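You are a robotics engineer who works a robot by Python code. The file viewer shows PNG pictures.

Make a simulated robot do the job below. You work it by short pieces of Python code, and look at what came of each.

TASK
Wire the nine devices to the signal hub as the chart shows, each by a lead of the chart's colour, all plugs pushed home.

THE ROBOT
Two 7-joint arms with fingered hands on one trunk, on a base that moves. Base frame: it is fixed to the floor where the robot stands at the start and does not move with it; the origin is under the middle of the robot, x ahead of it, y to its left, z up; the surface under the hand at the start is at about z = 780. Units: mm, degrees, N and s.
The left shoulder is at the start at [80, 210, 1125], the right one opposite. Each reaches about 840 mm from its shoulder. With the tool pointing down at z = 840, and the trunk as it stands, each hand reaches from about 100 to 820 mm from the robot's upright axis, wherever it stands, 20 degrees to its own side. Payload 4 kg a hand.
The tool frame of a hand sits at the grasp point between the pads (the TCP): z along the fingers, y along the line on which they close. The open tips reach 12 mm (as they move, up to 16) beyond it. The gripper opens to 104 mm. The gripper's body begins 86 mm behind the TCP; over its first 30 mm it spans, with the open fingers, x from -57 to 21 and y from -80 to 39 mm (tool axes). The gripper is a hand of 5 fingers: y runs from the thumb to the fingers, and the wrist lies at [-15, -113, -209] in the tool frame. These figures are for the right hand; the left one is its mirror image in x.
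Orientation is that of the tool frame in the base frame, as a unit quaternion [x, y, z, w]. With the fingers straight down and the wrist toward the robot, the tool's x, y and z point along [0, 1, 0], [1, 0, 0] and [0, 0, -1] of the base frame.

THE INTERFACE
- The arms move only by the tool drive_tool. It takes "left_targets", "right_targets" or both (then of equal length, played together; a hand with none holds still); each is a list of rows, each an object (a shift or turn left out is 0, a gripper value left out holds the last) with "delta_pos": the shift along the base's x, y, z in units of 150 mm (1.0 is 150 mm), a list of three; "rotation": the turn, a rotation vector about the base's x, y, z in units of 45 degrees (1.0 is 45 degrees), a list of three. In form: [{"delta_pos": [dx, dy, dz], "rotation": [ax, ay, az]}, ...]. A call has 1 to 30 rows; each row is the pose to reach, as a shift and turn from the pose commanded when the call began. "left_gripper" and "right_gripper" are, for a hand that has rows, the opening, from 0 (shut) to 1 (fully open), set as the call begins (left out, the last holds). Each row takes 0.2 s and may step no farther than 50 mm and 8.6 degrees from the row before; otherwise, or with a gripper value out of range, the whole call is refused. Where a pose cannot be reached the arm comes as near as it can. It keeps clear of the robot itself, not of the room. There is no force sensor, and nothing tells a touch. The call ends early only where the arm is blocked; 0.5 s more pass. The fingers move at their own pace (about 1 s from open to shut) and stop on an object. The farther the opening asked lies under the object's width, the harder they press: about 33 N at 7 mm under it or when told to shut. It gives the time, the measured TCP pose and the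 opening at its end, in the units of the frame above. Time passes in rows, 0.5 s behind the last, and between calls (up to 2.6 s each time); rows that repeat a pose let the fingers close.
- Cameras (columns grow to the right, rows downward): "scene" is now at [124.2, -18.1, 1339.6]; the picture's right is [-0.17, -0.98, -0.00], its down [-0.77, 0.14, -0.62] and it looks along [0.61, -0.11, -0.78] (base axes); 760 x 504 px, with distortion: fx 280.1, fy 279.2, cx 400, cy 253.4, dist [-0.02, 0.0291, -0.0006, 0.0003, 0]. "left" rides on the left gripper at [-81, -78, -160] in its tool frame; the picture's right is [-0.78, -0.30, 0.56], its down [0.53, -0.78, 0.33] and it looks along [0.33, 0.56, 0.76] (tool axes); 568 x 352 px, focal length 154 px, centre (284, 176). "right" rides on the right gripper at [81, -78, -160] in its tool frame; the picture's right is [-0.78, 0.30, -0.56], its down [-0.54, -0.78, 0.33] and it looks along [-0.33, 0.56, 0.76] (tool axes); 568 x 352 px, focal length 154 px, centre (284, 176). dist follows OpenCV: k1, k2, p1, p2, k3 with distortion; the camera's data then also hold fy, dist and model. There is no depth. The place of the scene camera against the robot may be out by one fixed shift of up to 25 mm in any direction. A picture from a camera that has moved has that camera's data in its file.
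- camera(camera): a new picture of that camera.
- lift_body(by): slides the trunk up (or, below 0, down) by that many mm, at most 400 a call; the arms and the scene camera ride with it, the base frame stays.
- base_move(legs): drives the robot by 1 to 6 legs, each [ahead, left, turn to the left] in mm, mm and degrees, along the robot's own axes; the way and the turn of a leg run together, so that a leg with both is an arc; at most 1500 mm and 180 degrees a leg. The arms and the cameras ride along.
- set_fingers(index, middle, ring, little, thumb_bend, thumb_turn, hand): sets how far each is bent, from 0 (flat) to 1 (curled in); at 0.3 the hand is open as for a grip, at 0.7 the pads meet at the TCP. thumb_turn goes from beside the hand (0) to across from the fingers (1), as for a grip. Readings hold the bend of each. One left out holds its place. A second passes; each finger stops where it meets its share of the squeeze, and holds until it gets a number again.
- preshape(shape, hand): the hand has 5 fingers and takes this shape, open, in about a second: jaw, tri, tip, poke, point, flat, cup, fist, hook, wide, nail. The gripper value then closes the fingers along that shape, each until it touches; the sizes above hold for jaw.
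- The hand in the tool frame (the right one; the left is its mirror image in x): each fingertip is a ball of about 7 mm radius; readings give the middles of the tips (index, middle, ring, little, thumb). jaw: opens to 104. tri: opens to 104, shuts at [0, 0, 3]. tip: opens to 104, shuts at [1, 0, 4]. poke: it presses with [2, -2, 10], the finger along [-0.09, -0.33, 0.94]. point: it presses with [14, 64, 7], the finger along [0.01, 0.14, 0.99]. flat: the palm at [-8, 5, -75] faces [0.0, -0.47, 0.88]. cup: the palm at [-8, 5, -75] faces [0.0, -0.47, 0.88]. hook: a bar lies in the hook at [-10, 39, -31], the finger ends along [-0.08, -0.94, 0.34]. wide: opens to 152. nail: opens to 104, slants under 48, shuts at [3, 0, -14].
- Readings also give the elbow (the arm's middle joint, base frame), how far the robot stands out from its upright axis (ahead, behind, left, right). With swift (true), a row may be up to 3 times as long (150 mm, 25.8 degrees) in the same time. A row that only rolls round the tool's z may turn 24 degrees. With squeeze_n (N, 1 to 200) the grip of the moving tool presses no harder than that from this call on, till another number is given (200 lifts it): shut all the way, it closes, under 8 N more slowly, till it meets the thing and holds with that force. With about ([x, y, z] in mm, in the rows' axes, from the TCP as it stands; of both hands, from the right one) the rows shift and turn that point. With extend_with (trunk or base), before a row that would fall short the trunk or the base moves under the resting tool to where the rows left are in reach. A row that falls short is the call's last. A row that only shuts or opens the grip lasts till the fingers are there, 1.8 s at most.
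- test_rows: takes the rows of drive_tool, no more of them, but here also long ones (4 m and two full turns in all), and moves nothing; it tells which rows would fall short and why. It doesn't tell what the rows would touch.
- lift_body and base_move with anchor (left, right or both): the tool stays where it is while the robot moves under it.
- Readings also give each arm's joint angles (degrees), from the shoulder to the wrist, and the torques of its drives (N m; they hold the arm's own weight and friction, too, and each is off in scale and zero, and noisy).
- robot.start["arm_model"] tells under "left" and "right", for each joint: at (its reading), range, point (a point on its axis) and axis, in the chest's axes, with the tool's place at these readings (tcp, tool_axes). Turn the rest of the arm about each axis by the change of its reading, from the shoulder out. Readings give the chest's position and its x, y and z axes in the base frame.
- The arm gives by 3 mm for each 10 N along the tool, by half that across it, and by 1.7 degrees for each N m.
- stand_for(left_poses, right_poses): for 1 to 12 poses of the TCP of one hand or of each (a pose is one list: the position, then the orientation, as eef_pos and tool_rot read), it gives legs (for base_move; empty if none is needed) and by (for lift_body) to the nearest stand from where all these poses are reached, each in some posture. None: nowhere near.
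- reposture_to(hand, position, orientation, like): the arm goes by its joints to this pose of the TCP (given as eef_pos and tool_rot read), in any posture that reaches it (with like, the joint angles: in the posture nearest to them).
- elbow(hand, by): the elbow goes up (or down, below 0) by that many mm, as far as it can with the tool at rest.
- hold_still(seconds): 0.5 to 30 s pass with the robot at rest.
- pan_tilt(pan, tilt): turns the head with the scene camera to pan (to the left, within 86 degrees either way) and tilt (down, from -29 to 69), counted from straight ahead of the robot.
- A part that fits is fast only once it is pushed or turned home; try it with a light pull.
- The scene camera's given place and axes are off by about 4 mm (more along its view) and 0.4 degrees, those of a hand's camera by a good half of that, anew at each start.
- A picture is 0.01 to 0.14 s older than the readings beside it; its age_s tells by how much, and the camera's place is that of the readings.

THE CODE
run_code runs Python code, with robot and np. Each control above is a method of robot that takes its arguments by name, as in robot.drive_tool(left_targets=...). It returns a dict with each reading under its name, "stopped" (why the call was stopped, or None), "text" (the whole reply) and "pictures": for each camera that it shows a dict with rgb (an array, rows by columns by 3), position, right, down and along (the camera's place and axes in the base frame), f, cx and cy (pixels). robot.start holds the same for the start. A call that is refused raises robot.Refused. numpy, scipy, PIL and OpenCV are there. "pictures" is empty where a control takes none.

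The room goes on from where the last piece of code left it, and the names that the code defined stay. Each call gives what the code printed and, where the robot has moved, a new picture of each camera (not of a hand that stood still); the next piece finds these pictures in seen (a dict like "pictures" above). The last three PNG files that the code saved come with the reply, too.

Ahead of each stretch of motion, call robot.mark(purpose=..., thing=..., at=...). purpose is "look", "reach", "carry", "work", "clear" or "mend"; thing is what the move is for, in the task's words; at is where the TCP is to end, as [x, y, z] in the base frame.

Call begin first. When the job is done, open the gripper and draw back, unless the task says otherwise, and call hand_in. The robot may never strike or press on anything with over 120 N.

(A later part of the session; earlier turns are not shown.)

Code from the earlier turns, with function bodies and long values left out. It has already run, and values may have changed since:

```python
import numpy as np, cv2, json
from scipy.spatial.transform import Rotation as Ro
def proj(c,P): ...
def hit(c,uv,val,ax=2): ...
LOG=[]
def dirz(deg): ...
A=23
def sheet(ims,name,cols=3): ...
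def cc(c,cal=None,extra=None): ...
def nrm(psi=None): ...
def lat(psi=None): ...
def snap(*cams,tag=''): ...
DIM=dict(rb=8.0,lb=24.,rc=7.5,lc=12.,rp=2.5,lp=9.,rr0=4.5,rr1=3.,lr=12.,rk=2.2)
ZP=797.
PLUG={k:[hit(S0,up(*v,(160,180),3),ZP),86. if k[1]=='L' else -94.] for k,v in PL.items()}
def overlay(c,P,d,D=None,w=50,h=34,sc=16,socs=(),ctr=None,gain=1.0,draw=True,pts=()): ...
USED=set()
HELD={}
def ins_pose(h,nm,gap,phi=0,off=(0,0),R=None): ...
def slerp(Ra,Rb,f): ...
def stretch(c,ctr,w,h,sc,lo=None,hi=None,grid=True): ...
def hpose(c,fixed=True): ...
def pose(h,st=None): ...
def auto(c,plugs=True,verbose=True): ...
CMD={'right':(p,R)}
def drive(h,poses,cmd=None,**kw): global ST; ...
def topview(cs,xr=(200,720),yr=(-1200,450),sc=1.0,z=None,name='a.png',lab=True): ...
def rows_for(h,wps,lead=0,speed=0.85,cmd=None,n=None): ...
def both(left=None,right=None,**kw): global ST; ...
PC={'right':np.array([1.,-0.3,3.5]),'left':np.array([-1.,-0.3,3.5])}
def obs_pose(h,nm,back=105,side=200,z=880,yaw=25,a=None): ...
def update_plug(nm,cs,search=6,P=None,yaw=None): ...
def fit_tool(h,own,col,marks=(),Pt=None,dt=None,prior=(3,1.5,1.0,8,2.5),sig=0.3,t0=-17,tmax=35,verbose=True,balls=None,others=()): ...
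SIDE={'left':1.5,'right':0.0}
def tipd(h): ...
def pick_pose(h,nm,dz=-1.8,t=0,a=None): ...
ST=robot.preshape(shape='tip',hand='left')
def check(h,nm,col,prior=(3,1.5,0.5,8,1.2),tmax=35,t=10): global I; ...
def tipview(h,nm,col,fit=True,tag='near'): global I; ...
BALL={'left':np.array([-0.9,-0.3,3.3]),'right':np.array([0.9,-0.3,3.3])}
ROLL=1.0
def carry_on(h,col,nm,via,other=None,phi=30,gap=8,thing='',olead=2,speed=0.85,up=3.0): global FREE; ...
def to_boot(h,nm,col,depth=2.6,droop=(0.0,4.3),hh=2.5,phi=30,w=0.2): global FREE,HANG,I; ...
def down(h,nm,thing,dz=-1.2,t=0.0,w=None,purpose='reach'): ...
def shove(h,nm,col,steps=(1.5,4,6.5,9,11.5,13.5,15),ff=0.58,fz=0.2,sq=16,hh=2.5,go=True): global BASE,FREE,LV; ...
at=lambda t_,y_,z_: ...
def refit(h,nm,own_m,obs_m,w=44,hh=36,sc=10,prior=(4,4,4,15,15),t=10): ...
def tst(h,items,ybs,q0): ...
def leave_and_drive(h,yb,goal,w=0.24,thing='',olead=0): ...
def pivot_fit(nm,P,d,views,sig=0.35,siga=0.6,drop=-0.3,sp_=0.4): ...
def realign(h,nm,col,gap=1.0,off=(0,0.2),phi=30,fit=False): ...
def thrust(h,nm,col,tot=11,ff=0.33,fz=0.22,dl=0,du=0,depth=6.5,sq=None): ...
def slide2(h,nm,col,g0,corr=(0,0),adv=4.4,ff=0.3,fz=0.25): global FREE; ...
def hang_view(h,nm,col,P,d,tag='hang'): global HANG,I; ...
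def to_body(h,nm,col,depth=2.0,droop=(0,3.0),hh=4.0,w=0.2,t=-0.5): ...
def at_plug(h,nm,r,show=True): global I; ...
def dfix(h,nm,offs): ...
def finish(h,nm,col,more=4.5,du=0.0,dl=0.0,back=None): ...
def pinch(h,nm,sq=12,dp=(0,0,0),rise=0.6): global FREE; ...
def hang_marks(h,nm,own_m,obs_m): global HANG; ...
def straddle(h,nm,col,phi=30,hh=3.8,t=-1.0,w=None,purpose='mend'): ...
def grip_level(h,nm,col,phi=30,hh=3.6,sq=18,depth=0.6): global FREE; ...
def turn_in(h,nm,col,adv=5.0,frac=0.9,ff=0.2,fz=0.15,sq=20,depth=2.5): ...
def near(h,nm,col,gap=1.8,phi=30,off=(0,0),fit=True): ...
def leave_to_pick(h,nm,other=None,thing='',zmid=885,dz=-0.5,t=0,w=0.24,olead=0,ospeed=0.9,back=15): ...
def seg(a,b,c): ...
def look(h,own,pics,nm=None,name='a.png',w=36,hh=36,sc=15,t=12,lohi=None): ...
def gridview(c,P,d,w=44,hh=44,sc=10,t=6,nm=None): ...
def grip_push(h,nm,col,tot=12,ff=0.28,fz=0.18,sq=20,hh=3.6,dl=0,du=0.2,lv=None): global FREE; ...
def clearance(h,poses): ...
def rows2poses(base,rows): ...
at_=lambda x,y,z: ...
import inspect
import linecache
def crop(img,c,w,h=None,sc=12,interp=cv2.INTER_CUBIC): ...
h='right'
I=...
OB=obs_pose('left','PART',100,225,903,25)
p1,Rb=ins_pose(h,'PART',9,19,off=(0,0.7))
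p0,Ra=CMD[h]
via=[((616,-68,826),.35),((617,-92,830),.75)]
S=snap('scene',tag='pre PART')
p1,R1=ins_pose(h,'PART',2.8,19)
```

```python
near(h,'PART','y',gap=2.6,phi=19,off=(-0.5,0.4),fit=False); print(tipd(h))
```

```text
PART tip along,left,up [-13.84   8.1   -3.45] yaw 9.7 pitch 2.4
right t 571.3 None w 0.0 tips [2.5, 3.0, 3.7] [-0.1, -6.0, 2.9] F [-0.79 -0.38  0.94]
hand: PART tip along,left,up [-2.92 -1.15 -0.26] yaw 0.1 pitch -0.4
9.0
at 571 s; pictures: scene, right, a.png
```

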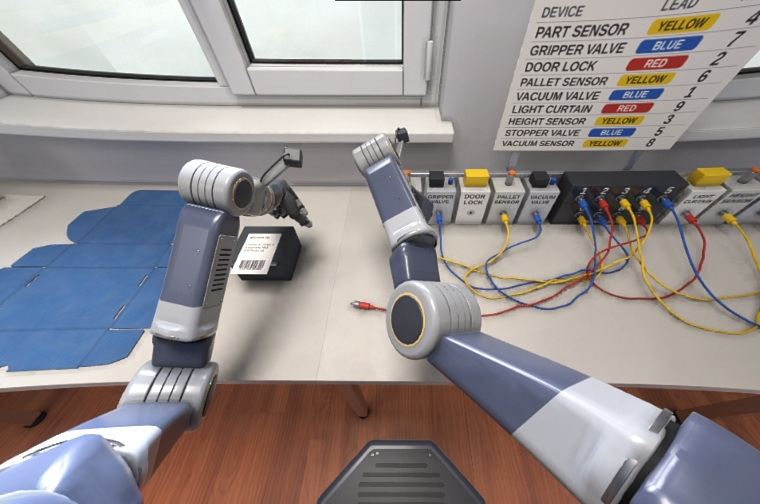

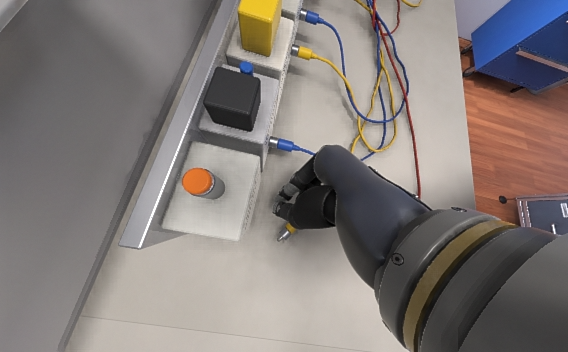

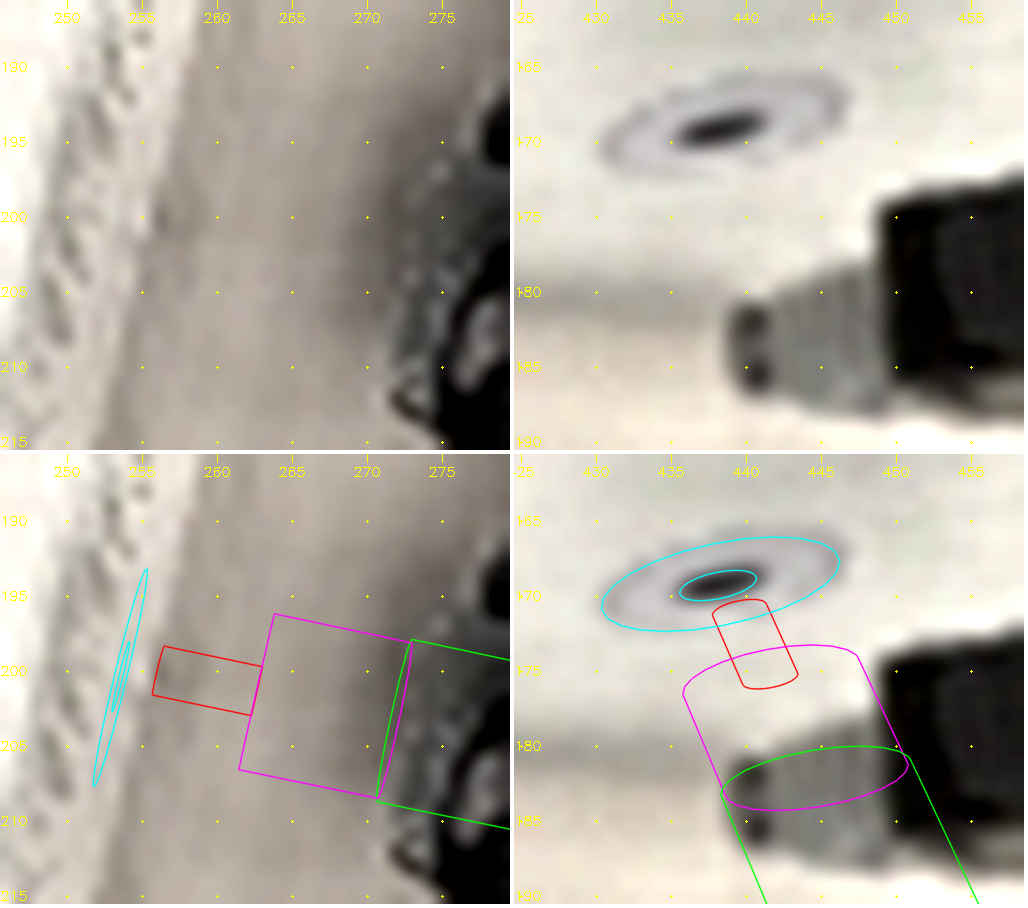

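```python
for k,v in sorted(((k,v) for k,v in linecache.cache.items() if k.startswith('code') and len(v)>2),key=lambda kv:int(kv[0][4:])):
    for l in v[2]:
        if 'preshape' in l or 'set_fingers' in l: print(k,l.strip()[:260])
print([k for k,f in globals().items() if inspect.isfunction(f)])
sheet([cv2.resize(I['left']['rgb'][130:352,380:568],None,fx=4,fy=4,interpolation=cv2.INTER_CUBIC),cv2.resize(I['right']['rgb'][100:322,200:388],None,fx=4,fy=4,interpolation=cv2.INTER_CUBIC)],'c.png',2)
```

```text
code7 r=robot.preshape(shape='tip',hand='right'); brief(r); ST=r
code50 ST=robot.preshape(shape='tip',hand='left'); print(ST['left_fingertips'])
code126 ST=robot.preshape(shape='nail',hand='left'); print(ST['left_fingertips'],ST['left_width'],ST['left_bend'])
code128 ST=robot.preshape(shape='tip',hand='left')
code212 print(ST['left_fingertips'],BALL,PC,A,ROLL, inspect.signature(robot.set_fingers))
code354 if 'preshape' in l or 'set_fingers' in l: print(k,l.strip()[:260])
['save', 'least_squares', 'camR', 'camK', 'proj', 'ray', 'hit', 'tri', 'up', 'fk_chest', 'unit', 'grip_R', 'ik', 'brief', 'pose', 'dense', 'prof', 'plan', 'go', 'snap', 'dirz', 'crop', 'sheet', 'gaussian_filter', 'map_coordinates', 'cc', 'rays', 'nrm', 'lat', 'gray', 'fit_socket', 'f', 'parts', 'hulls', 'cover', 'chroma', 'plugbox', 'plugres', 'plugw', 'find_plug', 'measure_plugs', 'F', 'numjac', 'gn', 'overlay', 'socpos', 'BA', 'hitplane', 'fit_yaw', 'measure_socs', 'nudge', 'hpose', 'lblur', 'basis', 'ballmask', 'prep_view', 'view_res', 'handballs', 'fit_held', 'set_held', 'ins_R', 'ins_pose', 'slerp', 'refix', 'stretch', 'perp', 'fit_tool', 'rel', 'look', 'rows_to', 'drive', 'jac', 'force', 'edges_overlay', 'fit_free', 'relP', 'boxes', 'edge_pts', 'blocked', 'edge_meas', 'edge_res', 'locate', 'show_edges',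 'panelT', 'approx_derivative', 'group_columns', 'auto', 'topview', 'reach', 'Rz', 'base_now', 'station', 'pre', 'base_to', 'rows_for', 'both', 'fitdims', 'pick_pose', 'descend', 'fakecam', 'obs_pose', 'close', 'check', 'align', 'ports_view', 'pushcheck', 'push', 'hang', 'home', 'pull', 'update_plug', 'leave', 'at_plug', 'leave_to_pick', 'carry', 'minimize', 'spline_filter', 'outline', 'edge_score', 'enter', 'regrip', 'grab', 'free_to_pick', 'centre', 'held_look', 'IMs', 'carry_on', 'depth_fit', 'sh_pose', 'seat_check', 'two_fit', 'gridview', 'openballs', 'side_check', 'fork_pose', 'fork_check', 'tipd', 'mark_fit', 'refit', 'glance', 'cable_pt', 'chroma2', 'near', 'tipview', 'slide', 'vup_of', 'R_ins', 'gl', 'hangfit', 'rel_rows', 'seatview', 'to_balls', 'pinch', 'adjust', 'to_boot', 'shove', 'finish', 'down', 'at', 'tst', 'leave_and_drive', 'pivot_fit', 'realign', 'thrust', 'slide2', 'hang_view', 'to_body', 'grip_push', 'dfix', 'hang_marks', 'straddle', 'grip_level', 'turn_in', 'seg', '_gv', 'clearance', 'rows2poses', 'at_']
at 571 s; pictures: c.png
```

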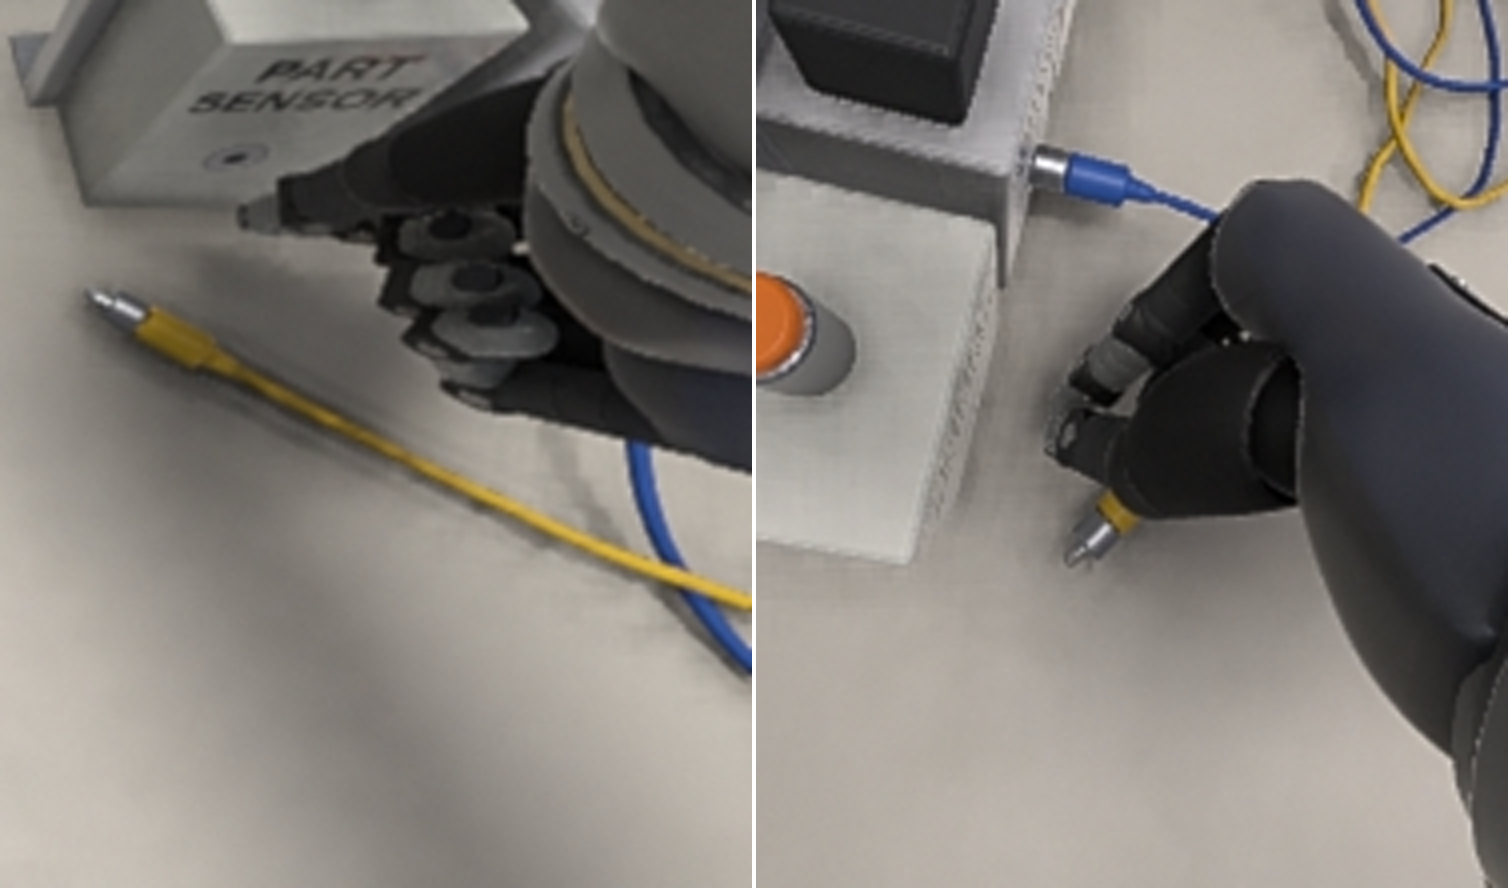

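```python
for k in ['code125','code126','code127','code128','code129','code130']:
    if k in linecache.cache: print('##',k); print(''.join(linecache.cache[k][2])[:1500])
k=cc(I['left']); a=hit(k,(380+176/4,130+340/4),ZP); b=hit(k,(380+95/4,130+297/4),ZP); print(a,b); yw=np.degrees(np.arctan2(*(b-a)[[1,0]])); print(yw)
update_plug('4L',[I['left']],P=a,yaw=yw)
P,yaw=PLUG['4L']; sheet([gridview(I[c],P,dirz(yaw),w=50,hh=36,sc=10,t=0)[i] for i in(0,1) for c in('left','right')],'a.png',2)
```

```text
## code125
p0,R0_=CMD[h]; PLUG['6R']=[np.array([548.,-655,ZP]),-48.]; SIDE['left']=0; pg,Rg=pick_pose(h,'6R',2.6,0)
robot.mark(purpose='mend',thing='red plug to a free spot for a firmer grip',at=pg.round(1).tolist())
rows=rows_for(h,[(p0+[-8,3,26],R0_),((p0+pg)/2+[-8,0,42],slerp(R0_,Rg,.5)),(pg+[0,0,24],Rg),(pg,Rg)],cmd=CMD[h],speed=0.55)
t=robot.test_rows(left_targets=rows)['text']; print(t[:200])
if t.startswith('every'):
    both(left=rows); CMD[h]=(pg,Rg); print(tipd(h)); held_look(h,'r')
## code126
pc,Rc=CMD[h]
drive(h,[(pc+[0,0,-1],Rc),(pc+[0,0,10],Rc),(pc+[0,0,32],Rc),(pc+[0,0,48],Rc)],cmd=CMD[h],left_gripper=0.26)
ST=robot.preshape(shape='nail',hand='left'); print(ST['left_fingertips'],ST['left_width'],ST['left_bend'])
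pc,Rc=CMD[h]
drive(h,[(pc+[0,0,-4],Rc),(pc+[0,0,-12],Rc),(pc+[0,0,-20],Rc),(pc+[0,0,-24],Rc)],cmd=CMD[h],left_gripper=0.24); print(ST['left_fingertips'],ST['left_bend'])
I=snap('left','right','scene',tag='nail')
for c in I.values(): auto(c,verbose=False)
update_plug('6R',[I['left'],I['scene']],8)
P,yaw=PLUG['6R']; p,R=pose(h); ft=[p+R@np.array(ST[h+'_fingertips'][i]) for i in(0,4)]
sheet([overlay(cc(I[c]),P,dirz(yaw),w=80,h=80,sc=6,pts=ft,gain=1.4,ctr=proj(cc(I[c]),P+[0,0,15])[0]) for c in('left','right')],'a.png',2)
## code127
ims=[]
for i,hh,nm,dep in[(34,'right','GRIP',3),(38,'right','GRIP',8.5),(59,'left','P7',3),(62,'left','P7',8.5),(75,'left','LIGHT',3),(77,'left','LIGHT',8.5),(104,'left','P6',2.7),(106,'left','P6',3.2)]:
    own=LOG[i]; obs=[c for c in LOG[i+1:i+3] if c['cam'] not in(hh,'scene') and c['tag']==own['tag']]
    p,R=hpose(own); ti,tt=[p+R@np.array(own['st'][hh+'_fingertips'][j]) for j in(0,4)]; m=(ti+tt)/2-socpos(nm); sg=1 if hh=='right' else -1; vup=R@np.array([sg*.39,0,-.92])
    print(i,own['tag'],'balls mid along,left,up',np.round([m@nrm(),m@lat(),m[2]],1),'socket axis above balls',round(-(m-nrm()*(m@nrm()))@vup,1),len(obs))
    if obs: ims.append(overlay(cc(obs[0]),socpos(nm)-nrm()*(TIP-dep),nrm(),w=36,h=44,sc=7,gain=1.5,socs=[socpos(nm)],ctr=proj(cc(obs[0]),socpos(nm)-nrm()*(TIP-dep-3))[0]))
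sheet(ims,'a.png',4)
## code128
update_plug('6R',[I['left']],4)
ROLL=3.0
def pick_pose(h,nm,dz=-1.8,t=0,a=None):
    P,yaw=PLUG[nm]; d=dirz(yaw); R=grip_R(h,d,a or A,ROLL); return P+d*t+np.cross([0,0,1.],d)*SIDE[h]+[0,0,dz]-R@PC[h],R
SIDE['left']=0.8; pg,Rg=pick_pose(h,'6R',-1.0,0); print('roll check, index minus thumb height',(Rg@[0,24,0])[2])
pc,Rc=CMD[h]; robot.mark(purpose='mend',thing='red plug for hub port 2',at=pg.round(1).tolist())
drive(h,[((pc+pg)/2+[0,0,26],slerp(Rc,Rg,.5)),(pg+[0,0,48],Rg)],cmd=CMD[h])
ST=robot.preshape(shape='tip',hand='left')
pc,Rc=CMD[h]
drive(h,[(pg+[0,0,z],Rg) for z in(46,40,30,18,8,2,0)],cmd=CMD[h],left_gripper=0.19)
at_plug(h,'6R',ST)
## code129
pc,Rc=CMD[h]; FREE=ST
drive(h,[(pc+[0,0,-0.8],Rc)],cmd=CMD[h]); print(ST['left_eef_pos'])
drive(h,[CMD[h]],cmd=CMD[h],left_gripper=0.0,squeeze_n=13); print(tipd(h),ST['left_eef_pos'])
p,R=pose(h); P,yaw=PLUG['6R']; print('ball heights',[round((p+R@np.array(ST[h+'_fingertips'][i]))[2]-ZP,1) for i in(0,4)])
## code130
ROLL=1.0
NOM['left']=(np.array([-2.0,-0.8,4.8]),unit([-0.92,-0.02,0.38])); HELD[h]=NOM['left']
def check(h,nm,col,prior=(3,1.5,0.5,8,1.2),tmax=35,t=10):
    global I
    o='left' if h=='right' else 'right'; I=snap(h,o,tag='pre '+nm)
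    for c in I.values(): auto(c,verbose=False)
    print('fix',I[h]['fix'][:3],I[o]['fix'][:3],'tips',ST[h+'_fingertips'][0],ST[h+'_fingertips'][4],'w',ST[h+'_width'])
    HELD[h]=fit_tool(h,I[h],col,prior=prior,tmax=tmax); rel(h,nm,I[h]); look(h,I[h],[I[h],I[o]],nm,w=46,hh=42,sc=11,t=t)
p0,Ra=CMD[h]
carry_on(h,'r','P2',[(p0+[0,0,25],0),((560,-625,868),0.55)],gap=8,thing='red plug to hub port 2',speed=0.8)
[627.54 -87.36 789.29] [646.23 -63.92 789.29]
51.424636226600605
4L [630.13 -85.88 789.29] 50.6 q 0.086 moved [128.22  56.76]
at 571 s; pictures: a.png
```

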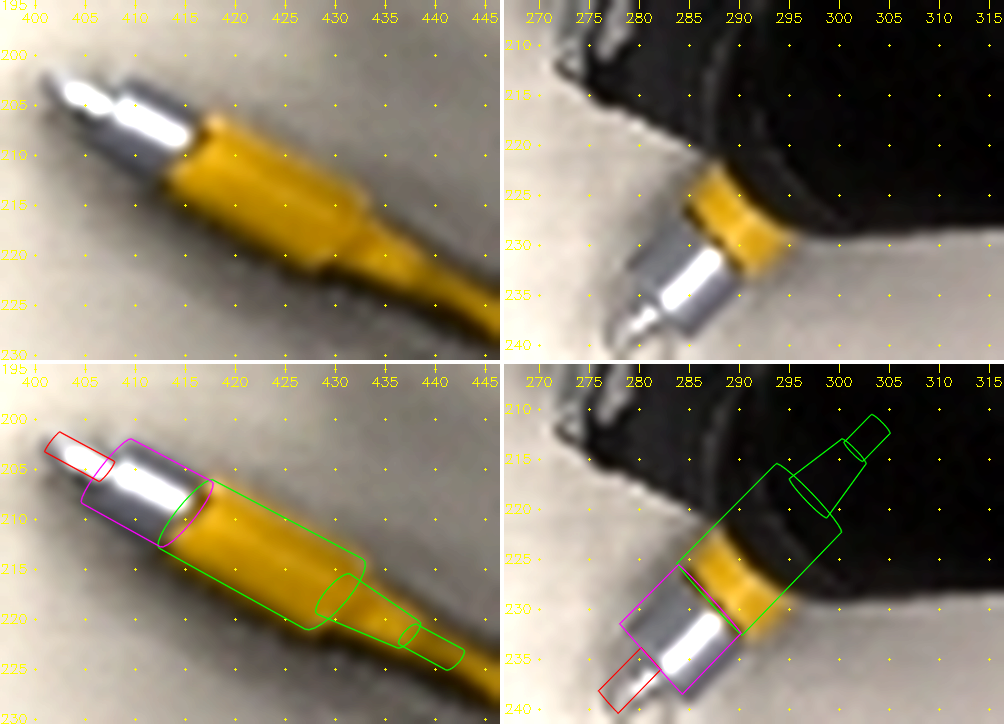

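```python
N=[c for c in LOG if c['tag']=='nail']; st=N[0]['st']; print({k:st[k] for k in st if k.startswith('left')})
p,R=np.array(st['left_eef_pos']),Ro.from_quat(st['left_tool_rot']).as_matrix(); print(R, BALL, PC, A, ROLL, SIDE)
ims=[]
for c in N:
    if c['cam']=='scene': continue
    k=cc(c); ctr=proj(k,[p+R@np.array([0,0,-10.])])[0]; ims.append(stretch(c,ctr,90,90,8,None,None))
sheet(ims,'a.png',2)
```

```text
{'left_eef_pos': [547.4, -653.4, 818.1], 'left_tool_rot': [0.395, 0.897, -0.081, 0.182], 'left_width': 35.7, 'left_shape': 'nail', 'left_bend': [0.7, 0.93, 0.95, 0.96, 0.44, 1.0], 'left_fingertips': [[-1.6, 21.3, -13.8], [8.1, -4.1, -47.2], [24.6, -6.6, -54.9], [35.7, -8.0, -62.4], [-2.0, -24.8, -15.3]], 'left_joint angles': [41.9, 48.8, -75.9, 94.5, 12.0, -81.3, 94.0], 'left_joint torques': [-0.25, 7.35, 4.02, 6.3, -0.98, 0.07, -0.26], 'left_elbow': [207.7, -445.6, 922.4], "left joints allow a turn about the tool's z of": [70.0, -110.0]}
[[-0.62  0.74  0.26]
 [ 0.68  0.67 -0.29]
 [-0.39 -0.   -0.92]] {'left': array([-0.9, -0.3,  3.3]), 'right': array([ 0.9, -0.3,  3.3])} {'right': array([ 1. , -0.3,  3.5]), 'left': array([-1. ,  0.5,  3.5])} 23 1.0 {'left': 1.2, 'right': 0.0}
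at 571 s; pictures: a.png
```

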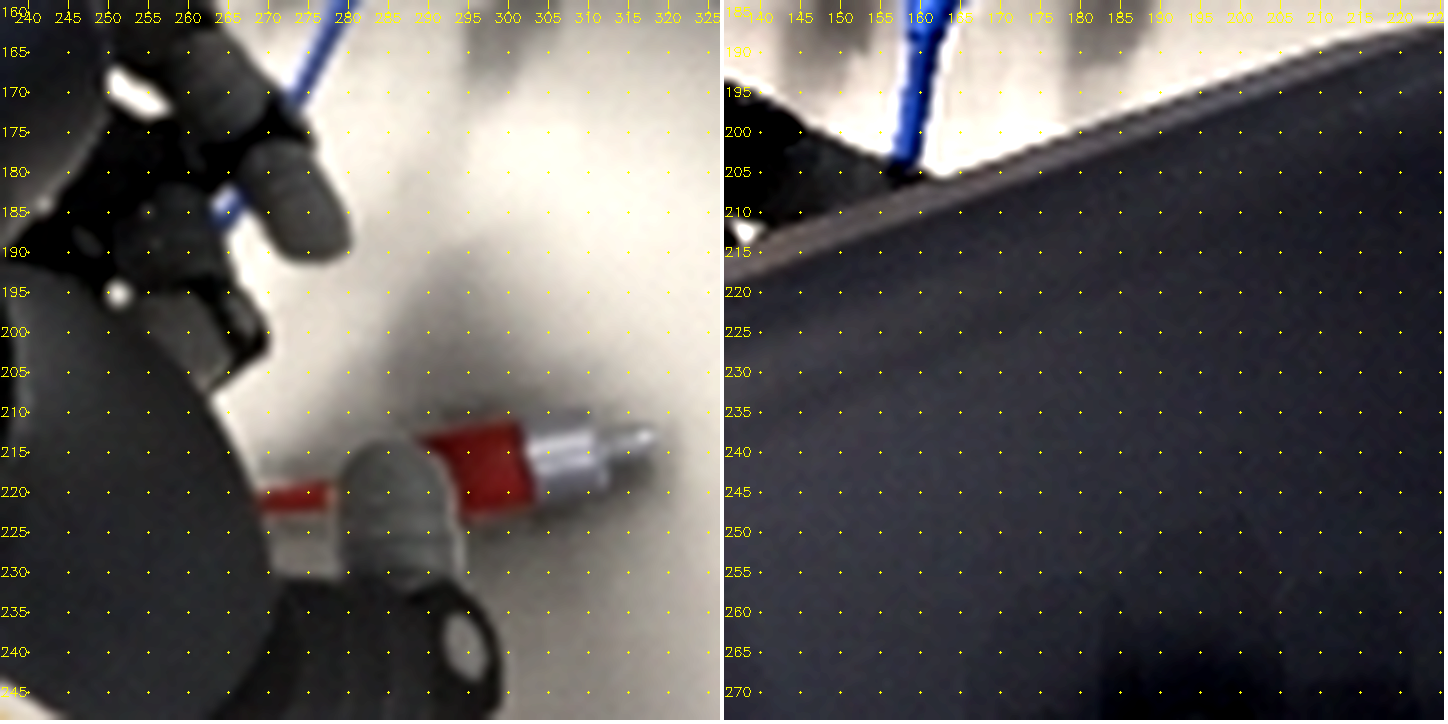

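```python
update_plug('4L',[I['left']]); PLUG['4L'][0]=PLUG['4L'][0]+[-0.2,0.2,0]
pg,Rg=pick_pose(h,'4L',-0.5,0.5); p0,R0_=pose(h)
ps=[(p0+(pg+[0,0,30]-p0)*f,slerp(R0_,Rg,f)) for f in np.linspace(0,1,6)]+[(pg+[0,0,15],Rg),(pg,Rg)]
print(pg,clearance(h,ps)); print(robot.test_rows(right_targets=rows_for(h,[(pg+[0,0,30],Rg),(pg,Rg)],speed=0.5))['text'][:100])
```

```text
4L [630.13 -85.87 789.29] 50.6 q 0.085 moved [0. 0.]
[629.07 -87.28 791.62] [20, 28, 24, 20, 18, 19, 19, 19]
every row is in reach
right fingertips at the last pose, as now bent (base frame): [[637.0, -89.0, 7
at 571 s; pictures: scene
```

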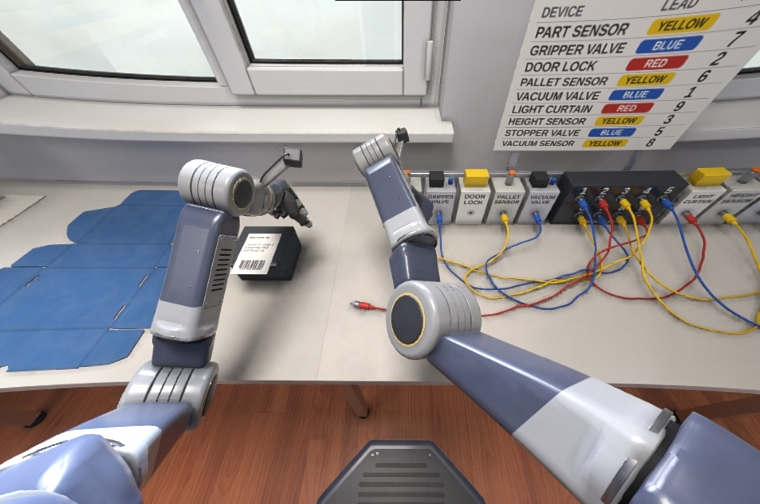

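```python
down(h,'4L','fallen yellow plug for PART SENSOR',dz=-0.6,t=0.0,w=0.24,purpose='mend'); CMD[h]=pose(h)
L_=snap('left',tag='at 4L')['left']; auto(L_,verbose=False); P,yaw=PLUG['4L']; p,R=pose(h); ft=[p+R@np.array(ST[h+'_fingertips'][i]) for i in(0,4)]
print([np.round(f_-P,1) for f_ in ft]); sheet([overlay(cc(L_),P,dirz(yaw),w=70,h=60,sc=8,pts=ft,gain=1.2)],'b.png',1)
```

```text
rows 23 t 576.5 None right [630.0, -89.0, 792.5] w 25.2 q [-45.  43.  34.  68. -38. -65.  59.] el [ 199. -133.  891.]
pinch-plug along,side,up [-1.18 -1.69  0.59] tips [0.2, 20.0, 3.8] [-0.4, -20.2, 2.3]
seen: [-2.55 -2.34  0.47] yaw 0.3 fix [ 0.89 -0.52 -0.37]
[array([ 15.8, -15.4,  -0.4]), array([-15.9,   9.3,   1.5])]
at 576 s; pictures: scene, right, a.png, b.png
```

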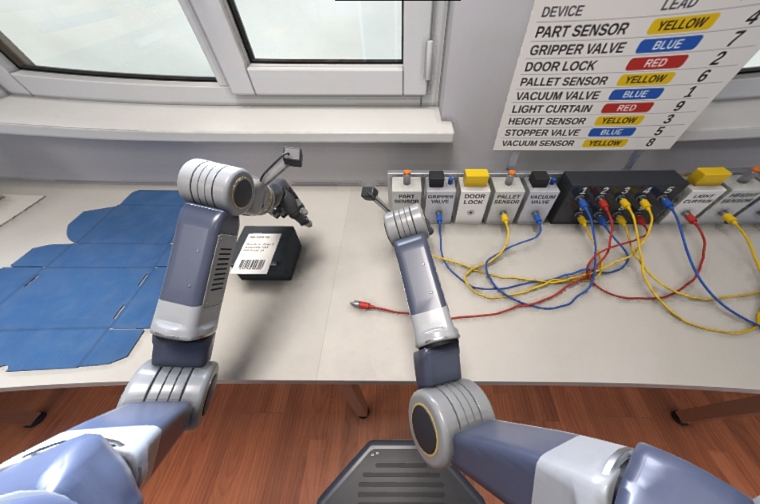

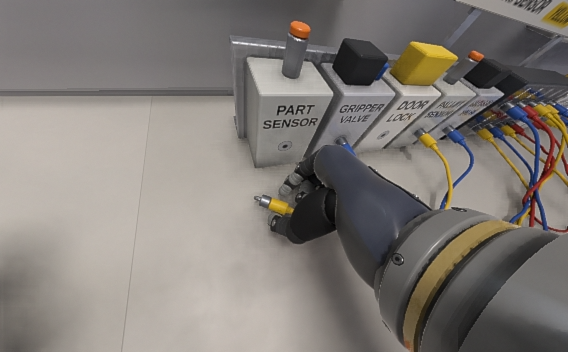

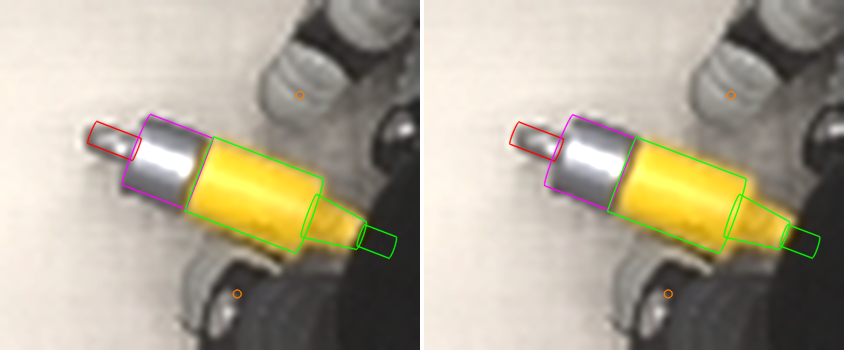

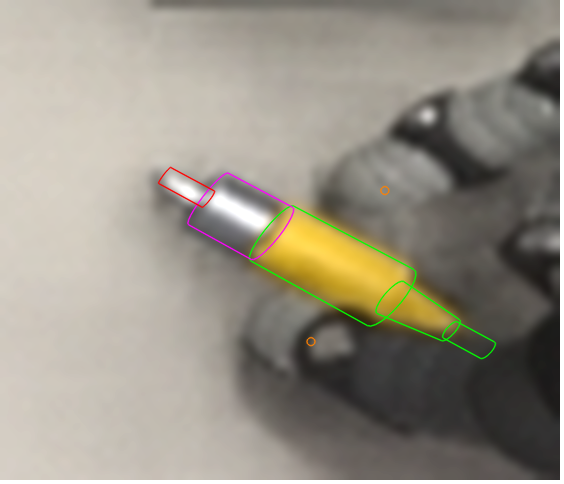

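```python
pinch(h,'4L',dp=(1.8,2.0,0.0),rise=0.4)
I=snap('right','left',tag='pinched 4L')
for c in I.values(): auto(c,verbose=False)
HELD[h]=fit_tool(h,I[h],'y',prior=(2.5,1.5,0.4,6,0.8),tmax=35)
p,R=hpose(I[h]); sheet([gridview(I[c],p+R@HELD[h][0],R@HELD[h][1],w=56,hh=44,sc=9,t=6)[i] for i in(0,1) for c in('right','left')],'a.png',2)
```

```text
right t 577.7 None w 11.1 tips [0.6, 9.6, 4.8] [-0.4, -13.3, 2.7] F [ 1.28 -0.99  0.12]
tip distance 22.9 ball heights [-1.3, 0.6]
HELD [-0.17 -1.85  3.21]
dx [ 1.09  0.54 -0.18 -2.27 -0.28] P [ 0.9  -1.31  3.47] d [92.04 -3.96 38.89] tip [29.43 -2.54 15.53] score 21.6
at 578 s; pictures: scene, right, a.png
```

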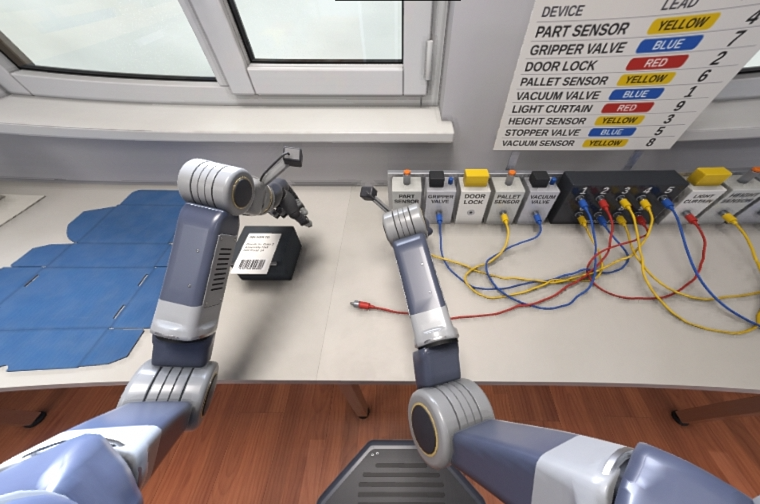

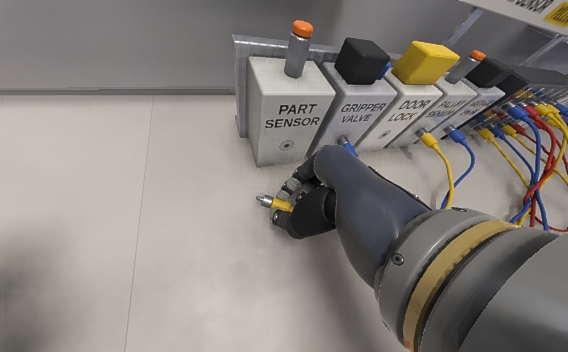

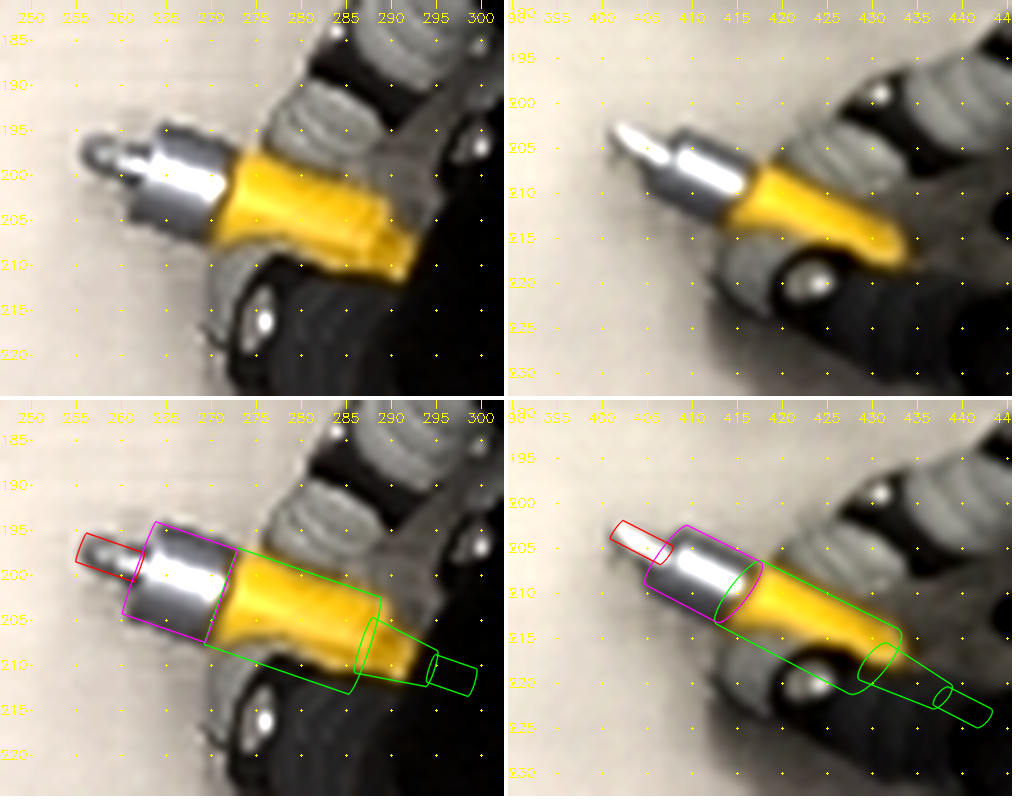

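```python
pc,Ra=CMD[h]; p1,Rb=ins_pose(h,'PART',7,19,off=(-0.5,1.5))
wps=[(pc+[2,2,15],slerp(Ra,Rb,.12)),(np.array([642,-83,826.]),slerp(Ra,Rb,.6)),(p1-nrm()*4+lat()*11,slerp(Ra,Rb,.93)),(p1,Rb)]
rows=rows_for(h,wps,speed=0.7,cmd=CMD[h]); t=robot.test_rows(right_targets=rows)['text']; print(t[:30],len(rows),clearance(h,wps),p1)
if t.startswith('every'):
    robot.mark(purpose='carry',thing='yellow lead from port 4 to PART SENSOR',at=p1.round(1).tolist()); FREE=both(right=rows); CMD[h]=(p1,Rb); check(h,'PART','y'); print(tipd(h))
```

```text
every row is in reach
right fi 14 [20, 24, 33, 29] [ 650.31 -110.59  830.1 ]
rows 14 t 580.9 None right [651.6, -110.2, 829.4] w 9.0 q [-39.  65.  38.  42. -58. -88. 117.] el [ 271. -103.  984.]
fix [ 1.12 -0.1  -0.94] [ 0.96 -0.36 -1.07] tips [1.2, 11.7, 4.2] [-0.4, -13.3, 2.7] w 9.0
dx [-0.1   0.18 -0.1  -7.48  0.05] P [ 0.86 -1.13  3.34] d [ 90.75 -16.94  38.43] tip [28.99 -6.38 15.26] score 22.0
PART tip along,left,up [-8.46  4.53  2.28] yaw 7.2 pitch 2.6
25.0
at 581 s; pictures: scene, right, a.png
```

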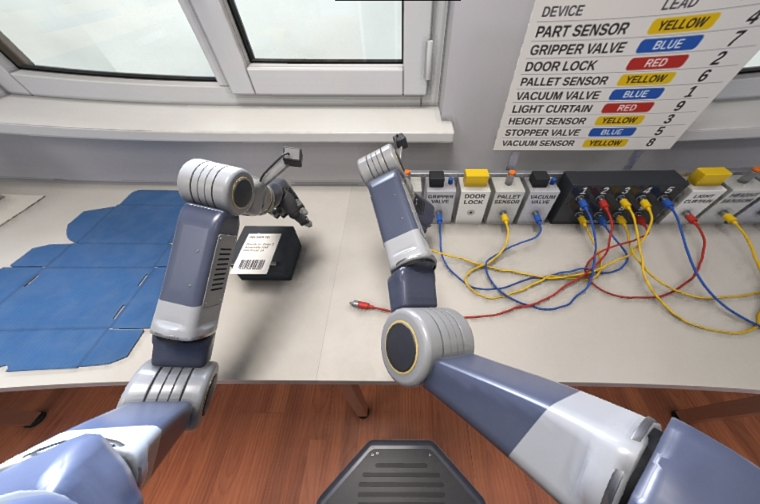

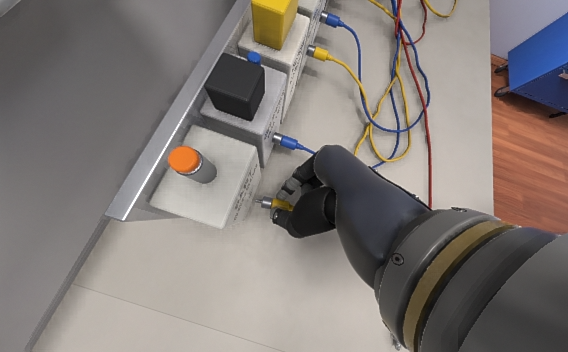

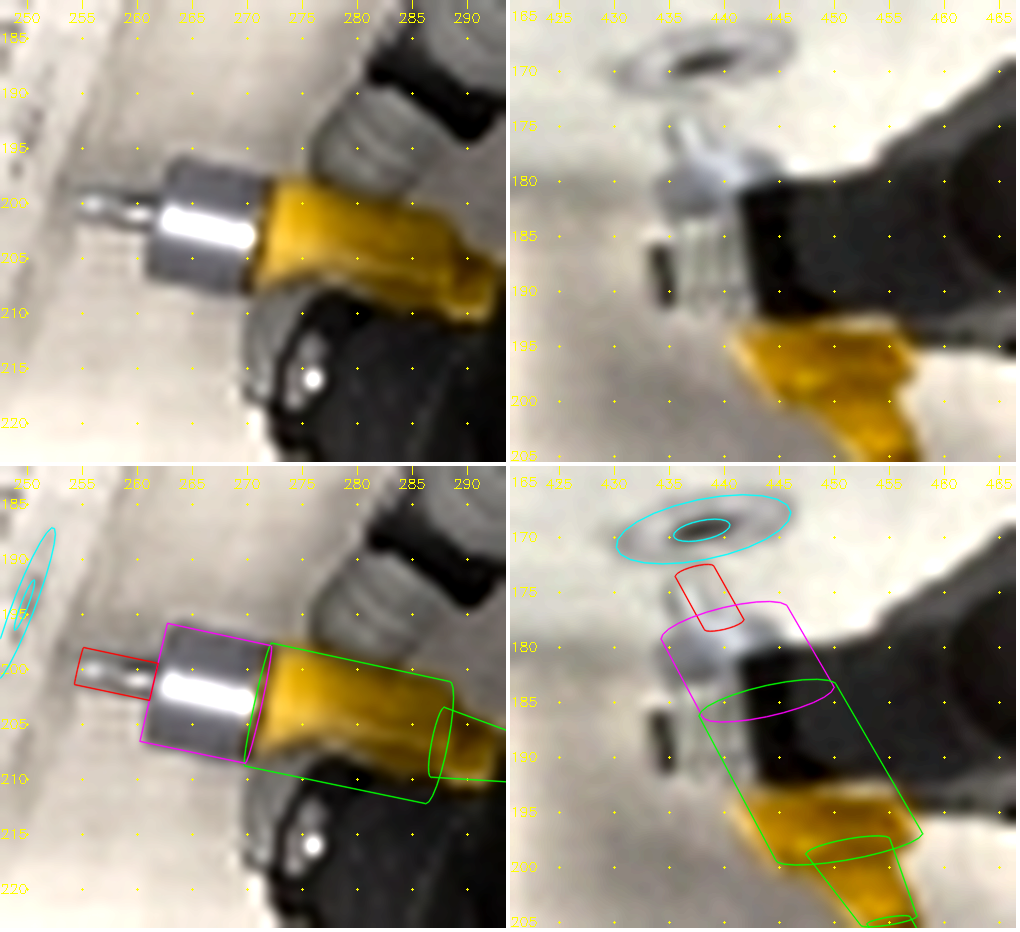

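```python
dfix(h,'PART',[(29,-2.2),(17,-1.7),(-9,-0.5)]); print(HELD[h],tipd(h)); look(h,I[h],[I[h],I['left']],'PART',w=46,hh=46,sc=11,t=10)
```

```text
depth [1.96 4.82] res [-0.13 -0.06  0.12] P [ 0.06 -0.37  4.97] d [ 87.91 -13.8   45.63]
PART tip along,left,up [-8.56  4.27 -2.26] yaw 6.9 pitch -2.2
(array([ 0.06, -0.37,  4.97]), array([ 0.88, -0.14,  0.46])) 25.0
at 581 s; pictures: a.png
```

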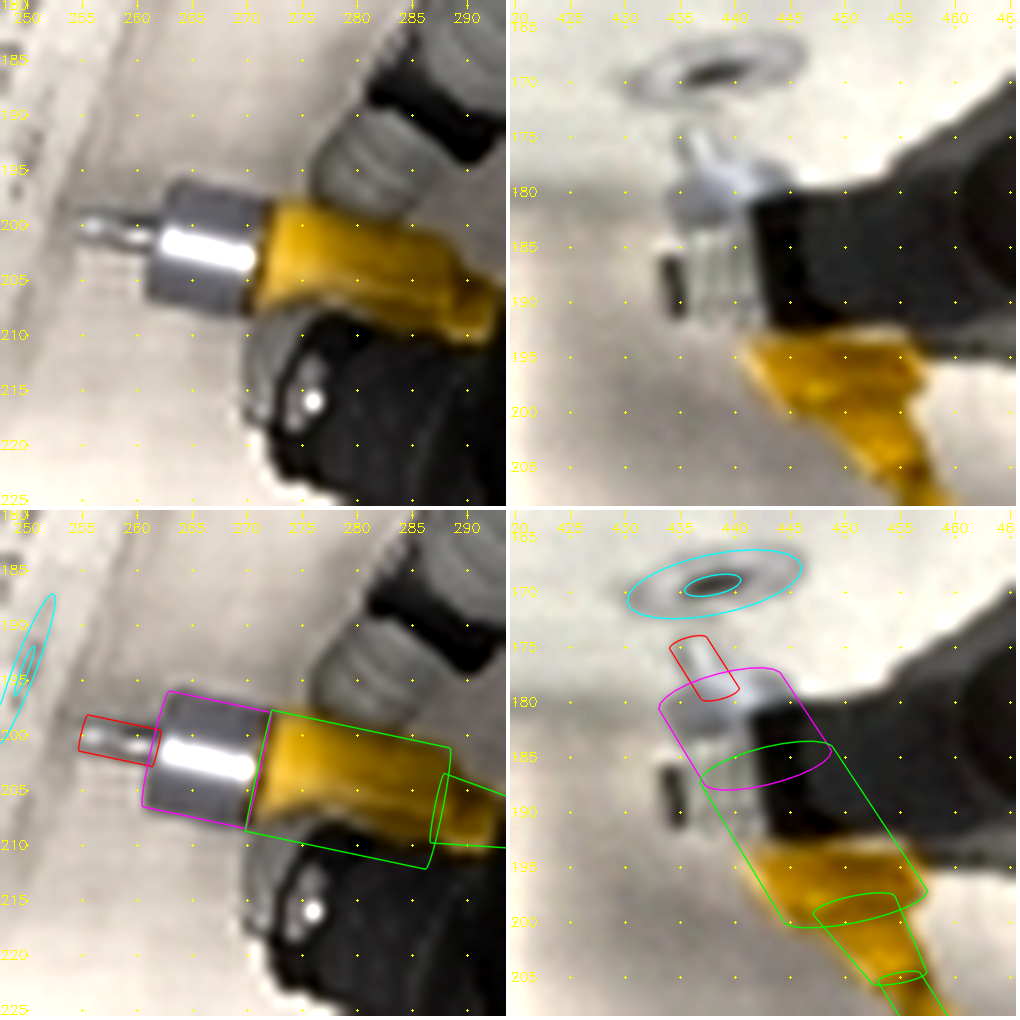

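```python
CMD[h]=pose(h); p,R=hpose(I[h]); pc,Rc=CMD[h]; p1,R1=ins_pose(h,'PART',2.2,19,off=(-0.4,0.2)); base=pc-p; Rn=R1@R.T@Rc
ps=[(pc+(p1+base-pc)*f,slerp(Rc,Rn,g)) for f,g in((.15,.2),(.42,.5),(.75,.82),(1,1))]
print(clearance(h,ps)); robot.mark(purpose='work',thing='plug into PART SENSOR',at=ins_pose(h,'PART',-8.5,19)[0].round(1).tolist()); USED.add('PART')
drive(h,ps,cmd=CMD[h]); tipview(h,'PART','y',fit=False); print(tipd(h))
```

```text
[28, 26, 23, 21]
right t 582.4 None w 0.3 tips [2.1, 6.2, 4.1] [1.6, -7.7, 1.4] F [-1.03 -0.59  0.2 ]
hand: PART tip along,left,up [-1.54  0.81 -0.27] yaw -0.1 pitch 0.0
13.9
at 583 s; pictures: scene, right, a.png
```

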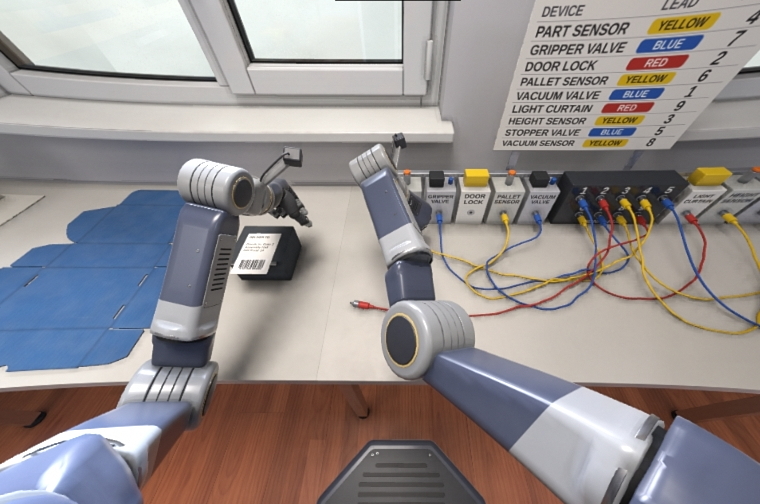

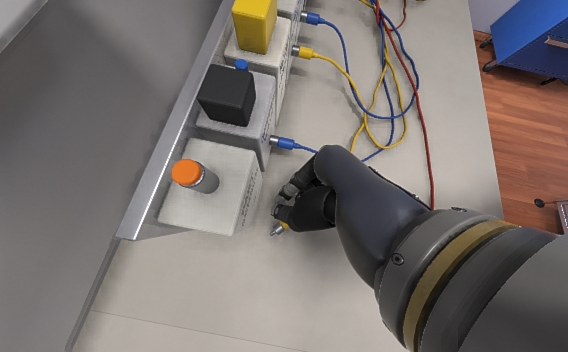

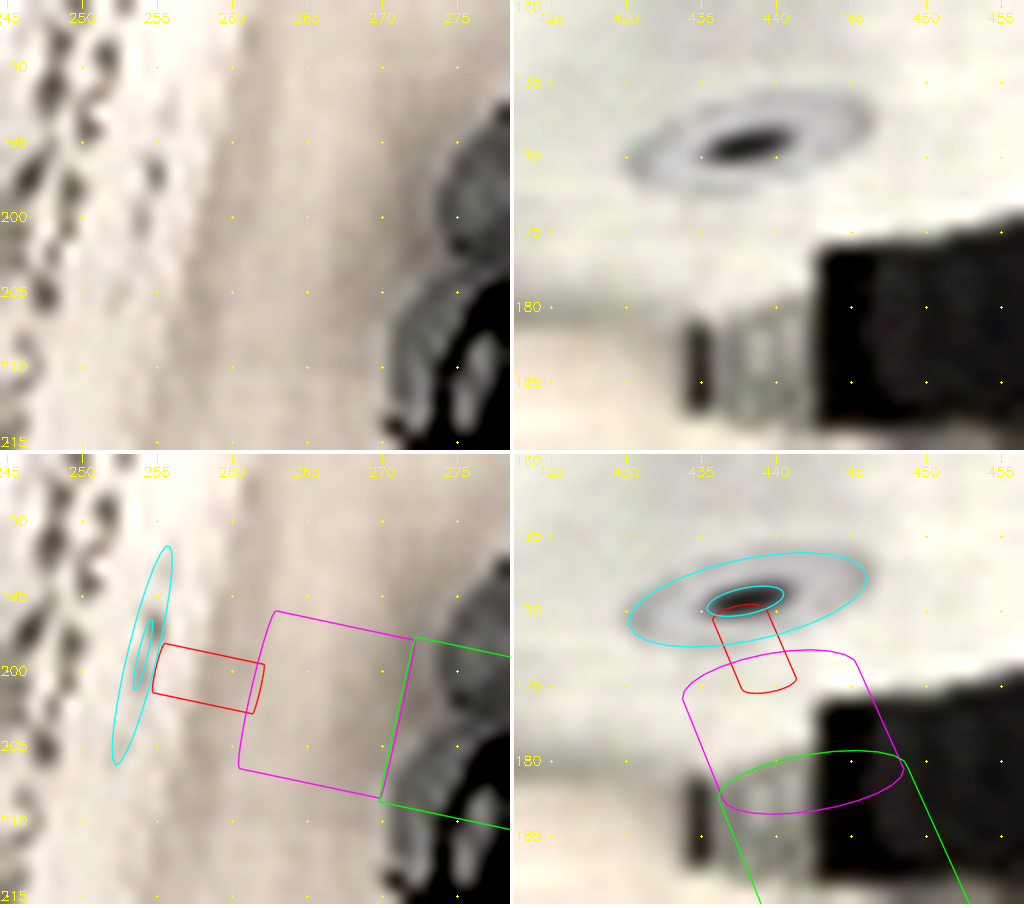

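```python
pre_=[c for c in LOG if c['tag']=='pre PART'][-2:]; print([(c['cam'],c['id']) for c in pre_])
Lb=[c for c in pre_ if c['cam']=='left'][0]; Rb_=[c for c in pre_ if c['cam']=='right'][0]
z4=lambda c,x0,y0,x1,y1,s=4: cv2.resize(c['rgb'][y0:y1,x0:x1],None,fx=s,fy=s,interpolation=cv2.INTER_CUBIC)
sheet([z4(Lb,380,130,568,352),z4(I['left'],380,130,568,352)],'a.png',2)
sheet([z4(Rb_,260,0,460,220),z4(I['right'],260,0,460,220)],'b.png',2)
S=snap('scene',tag='fallen 4L'); auto(S['scene'],verbose=False); topview([S['scene']],xr=(380,700),yr=(-800,-60),sc=2,name='c.png')
k=cc(I['left']); print(DIM)
```

```text
[('right', 537), ('left', 538)]
{'rb': 7.0, 'lb': 21.0, 'rc': 6.7, 'lc': 12.0, 'rp': 2.1, 'lp': 8.5, 'rr0': 4.0, 'rr1': 2.6, 'lr': 10, 'rk': 2.0}
at 583 s; pictures: a.png, b.png, c.png
```

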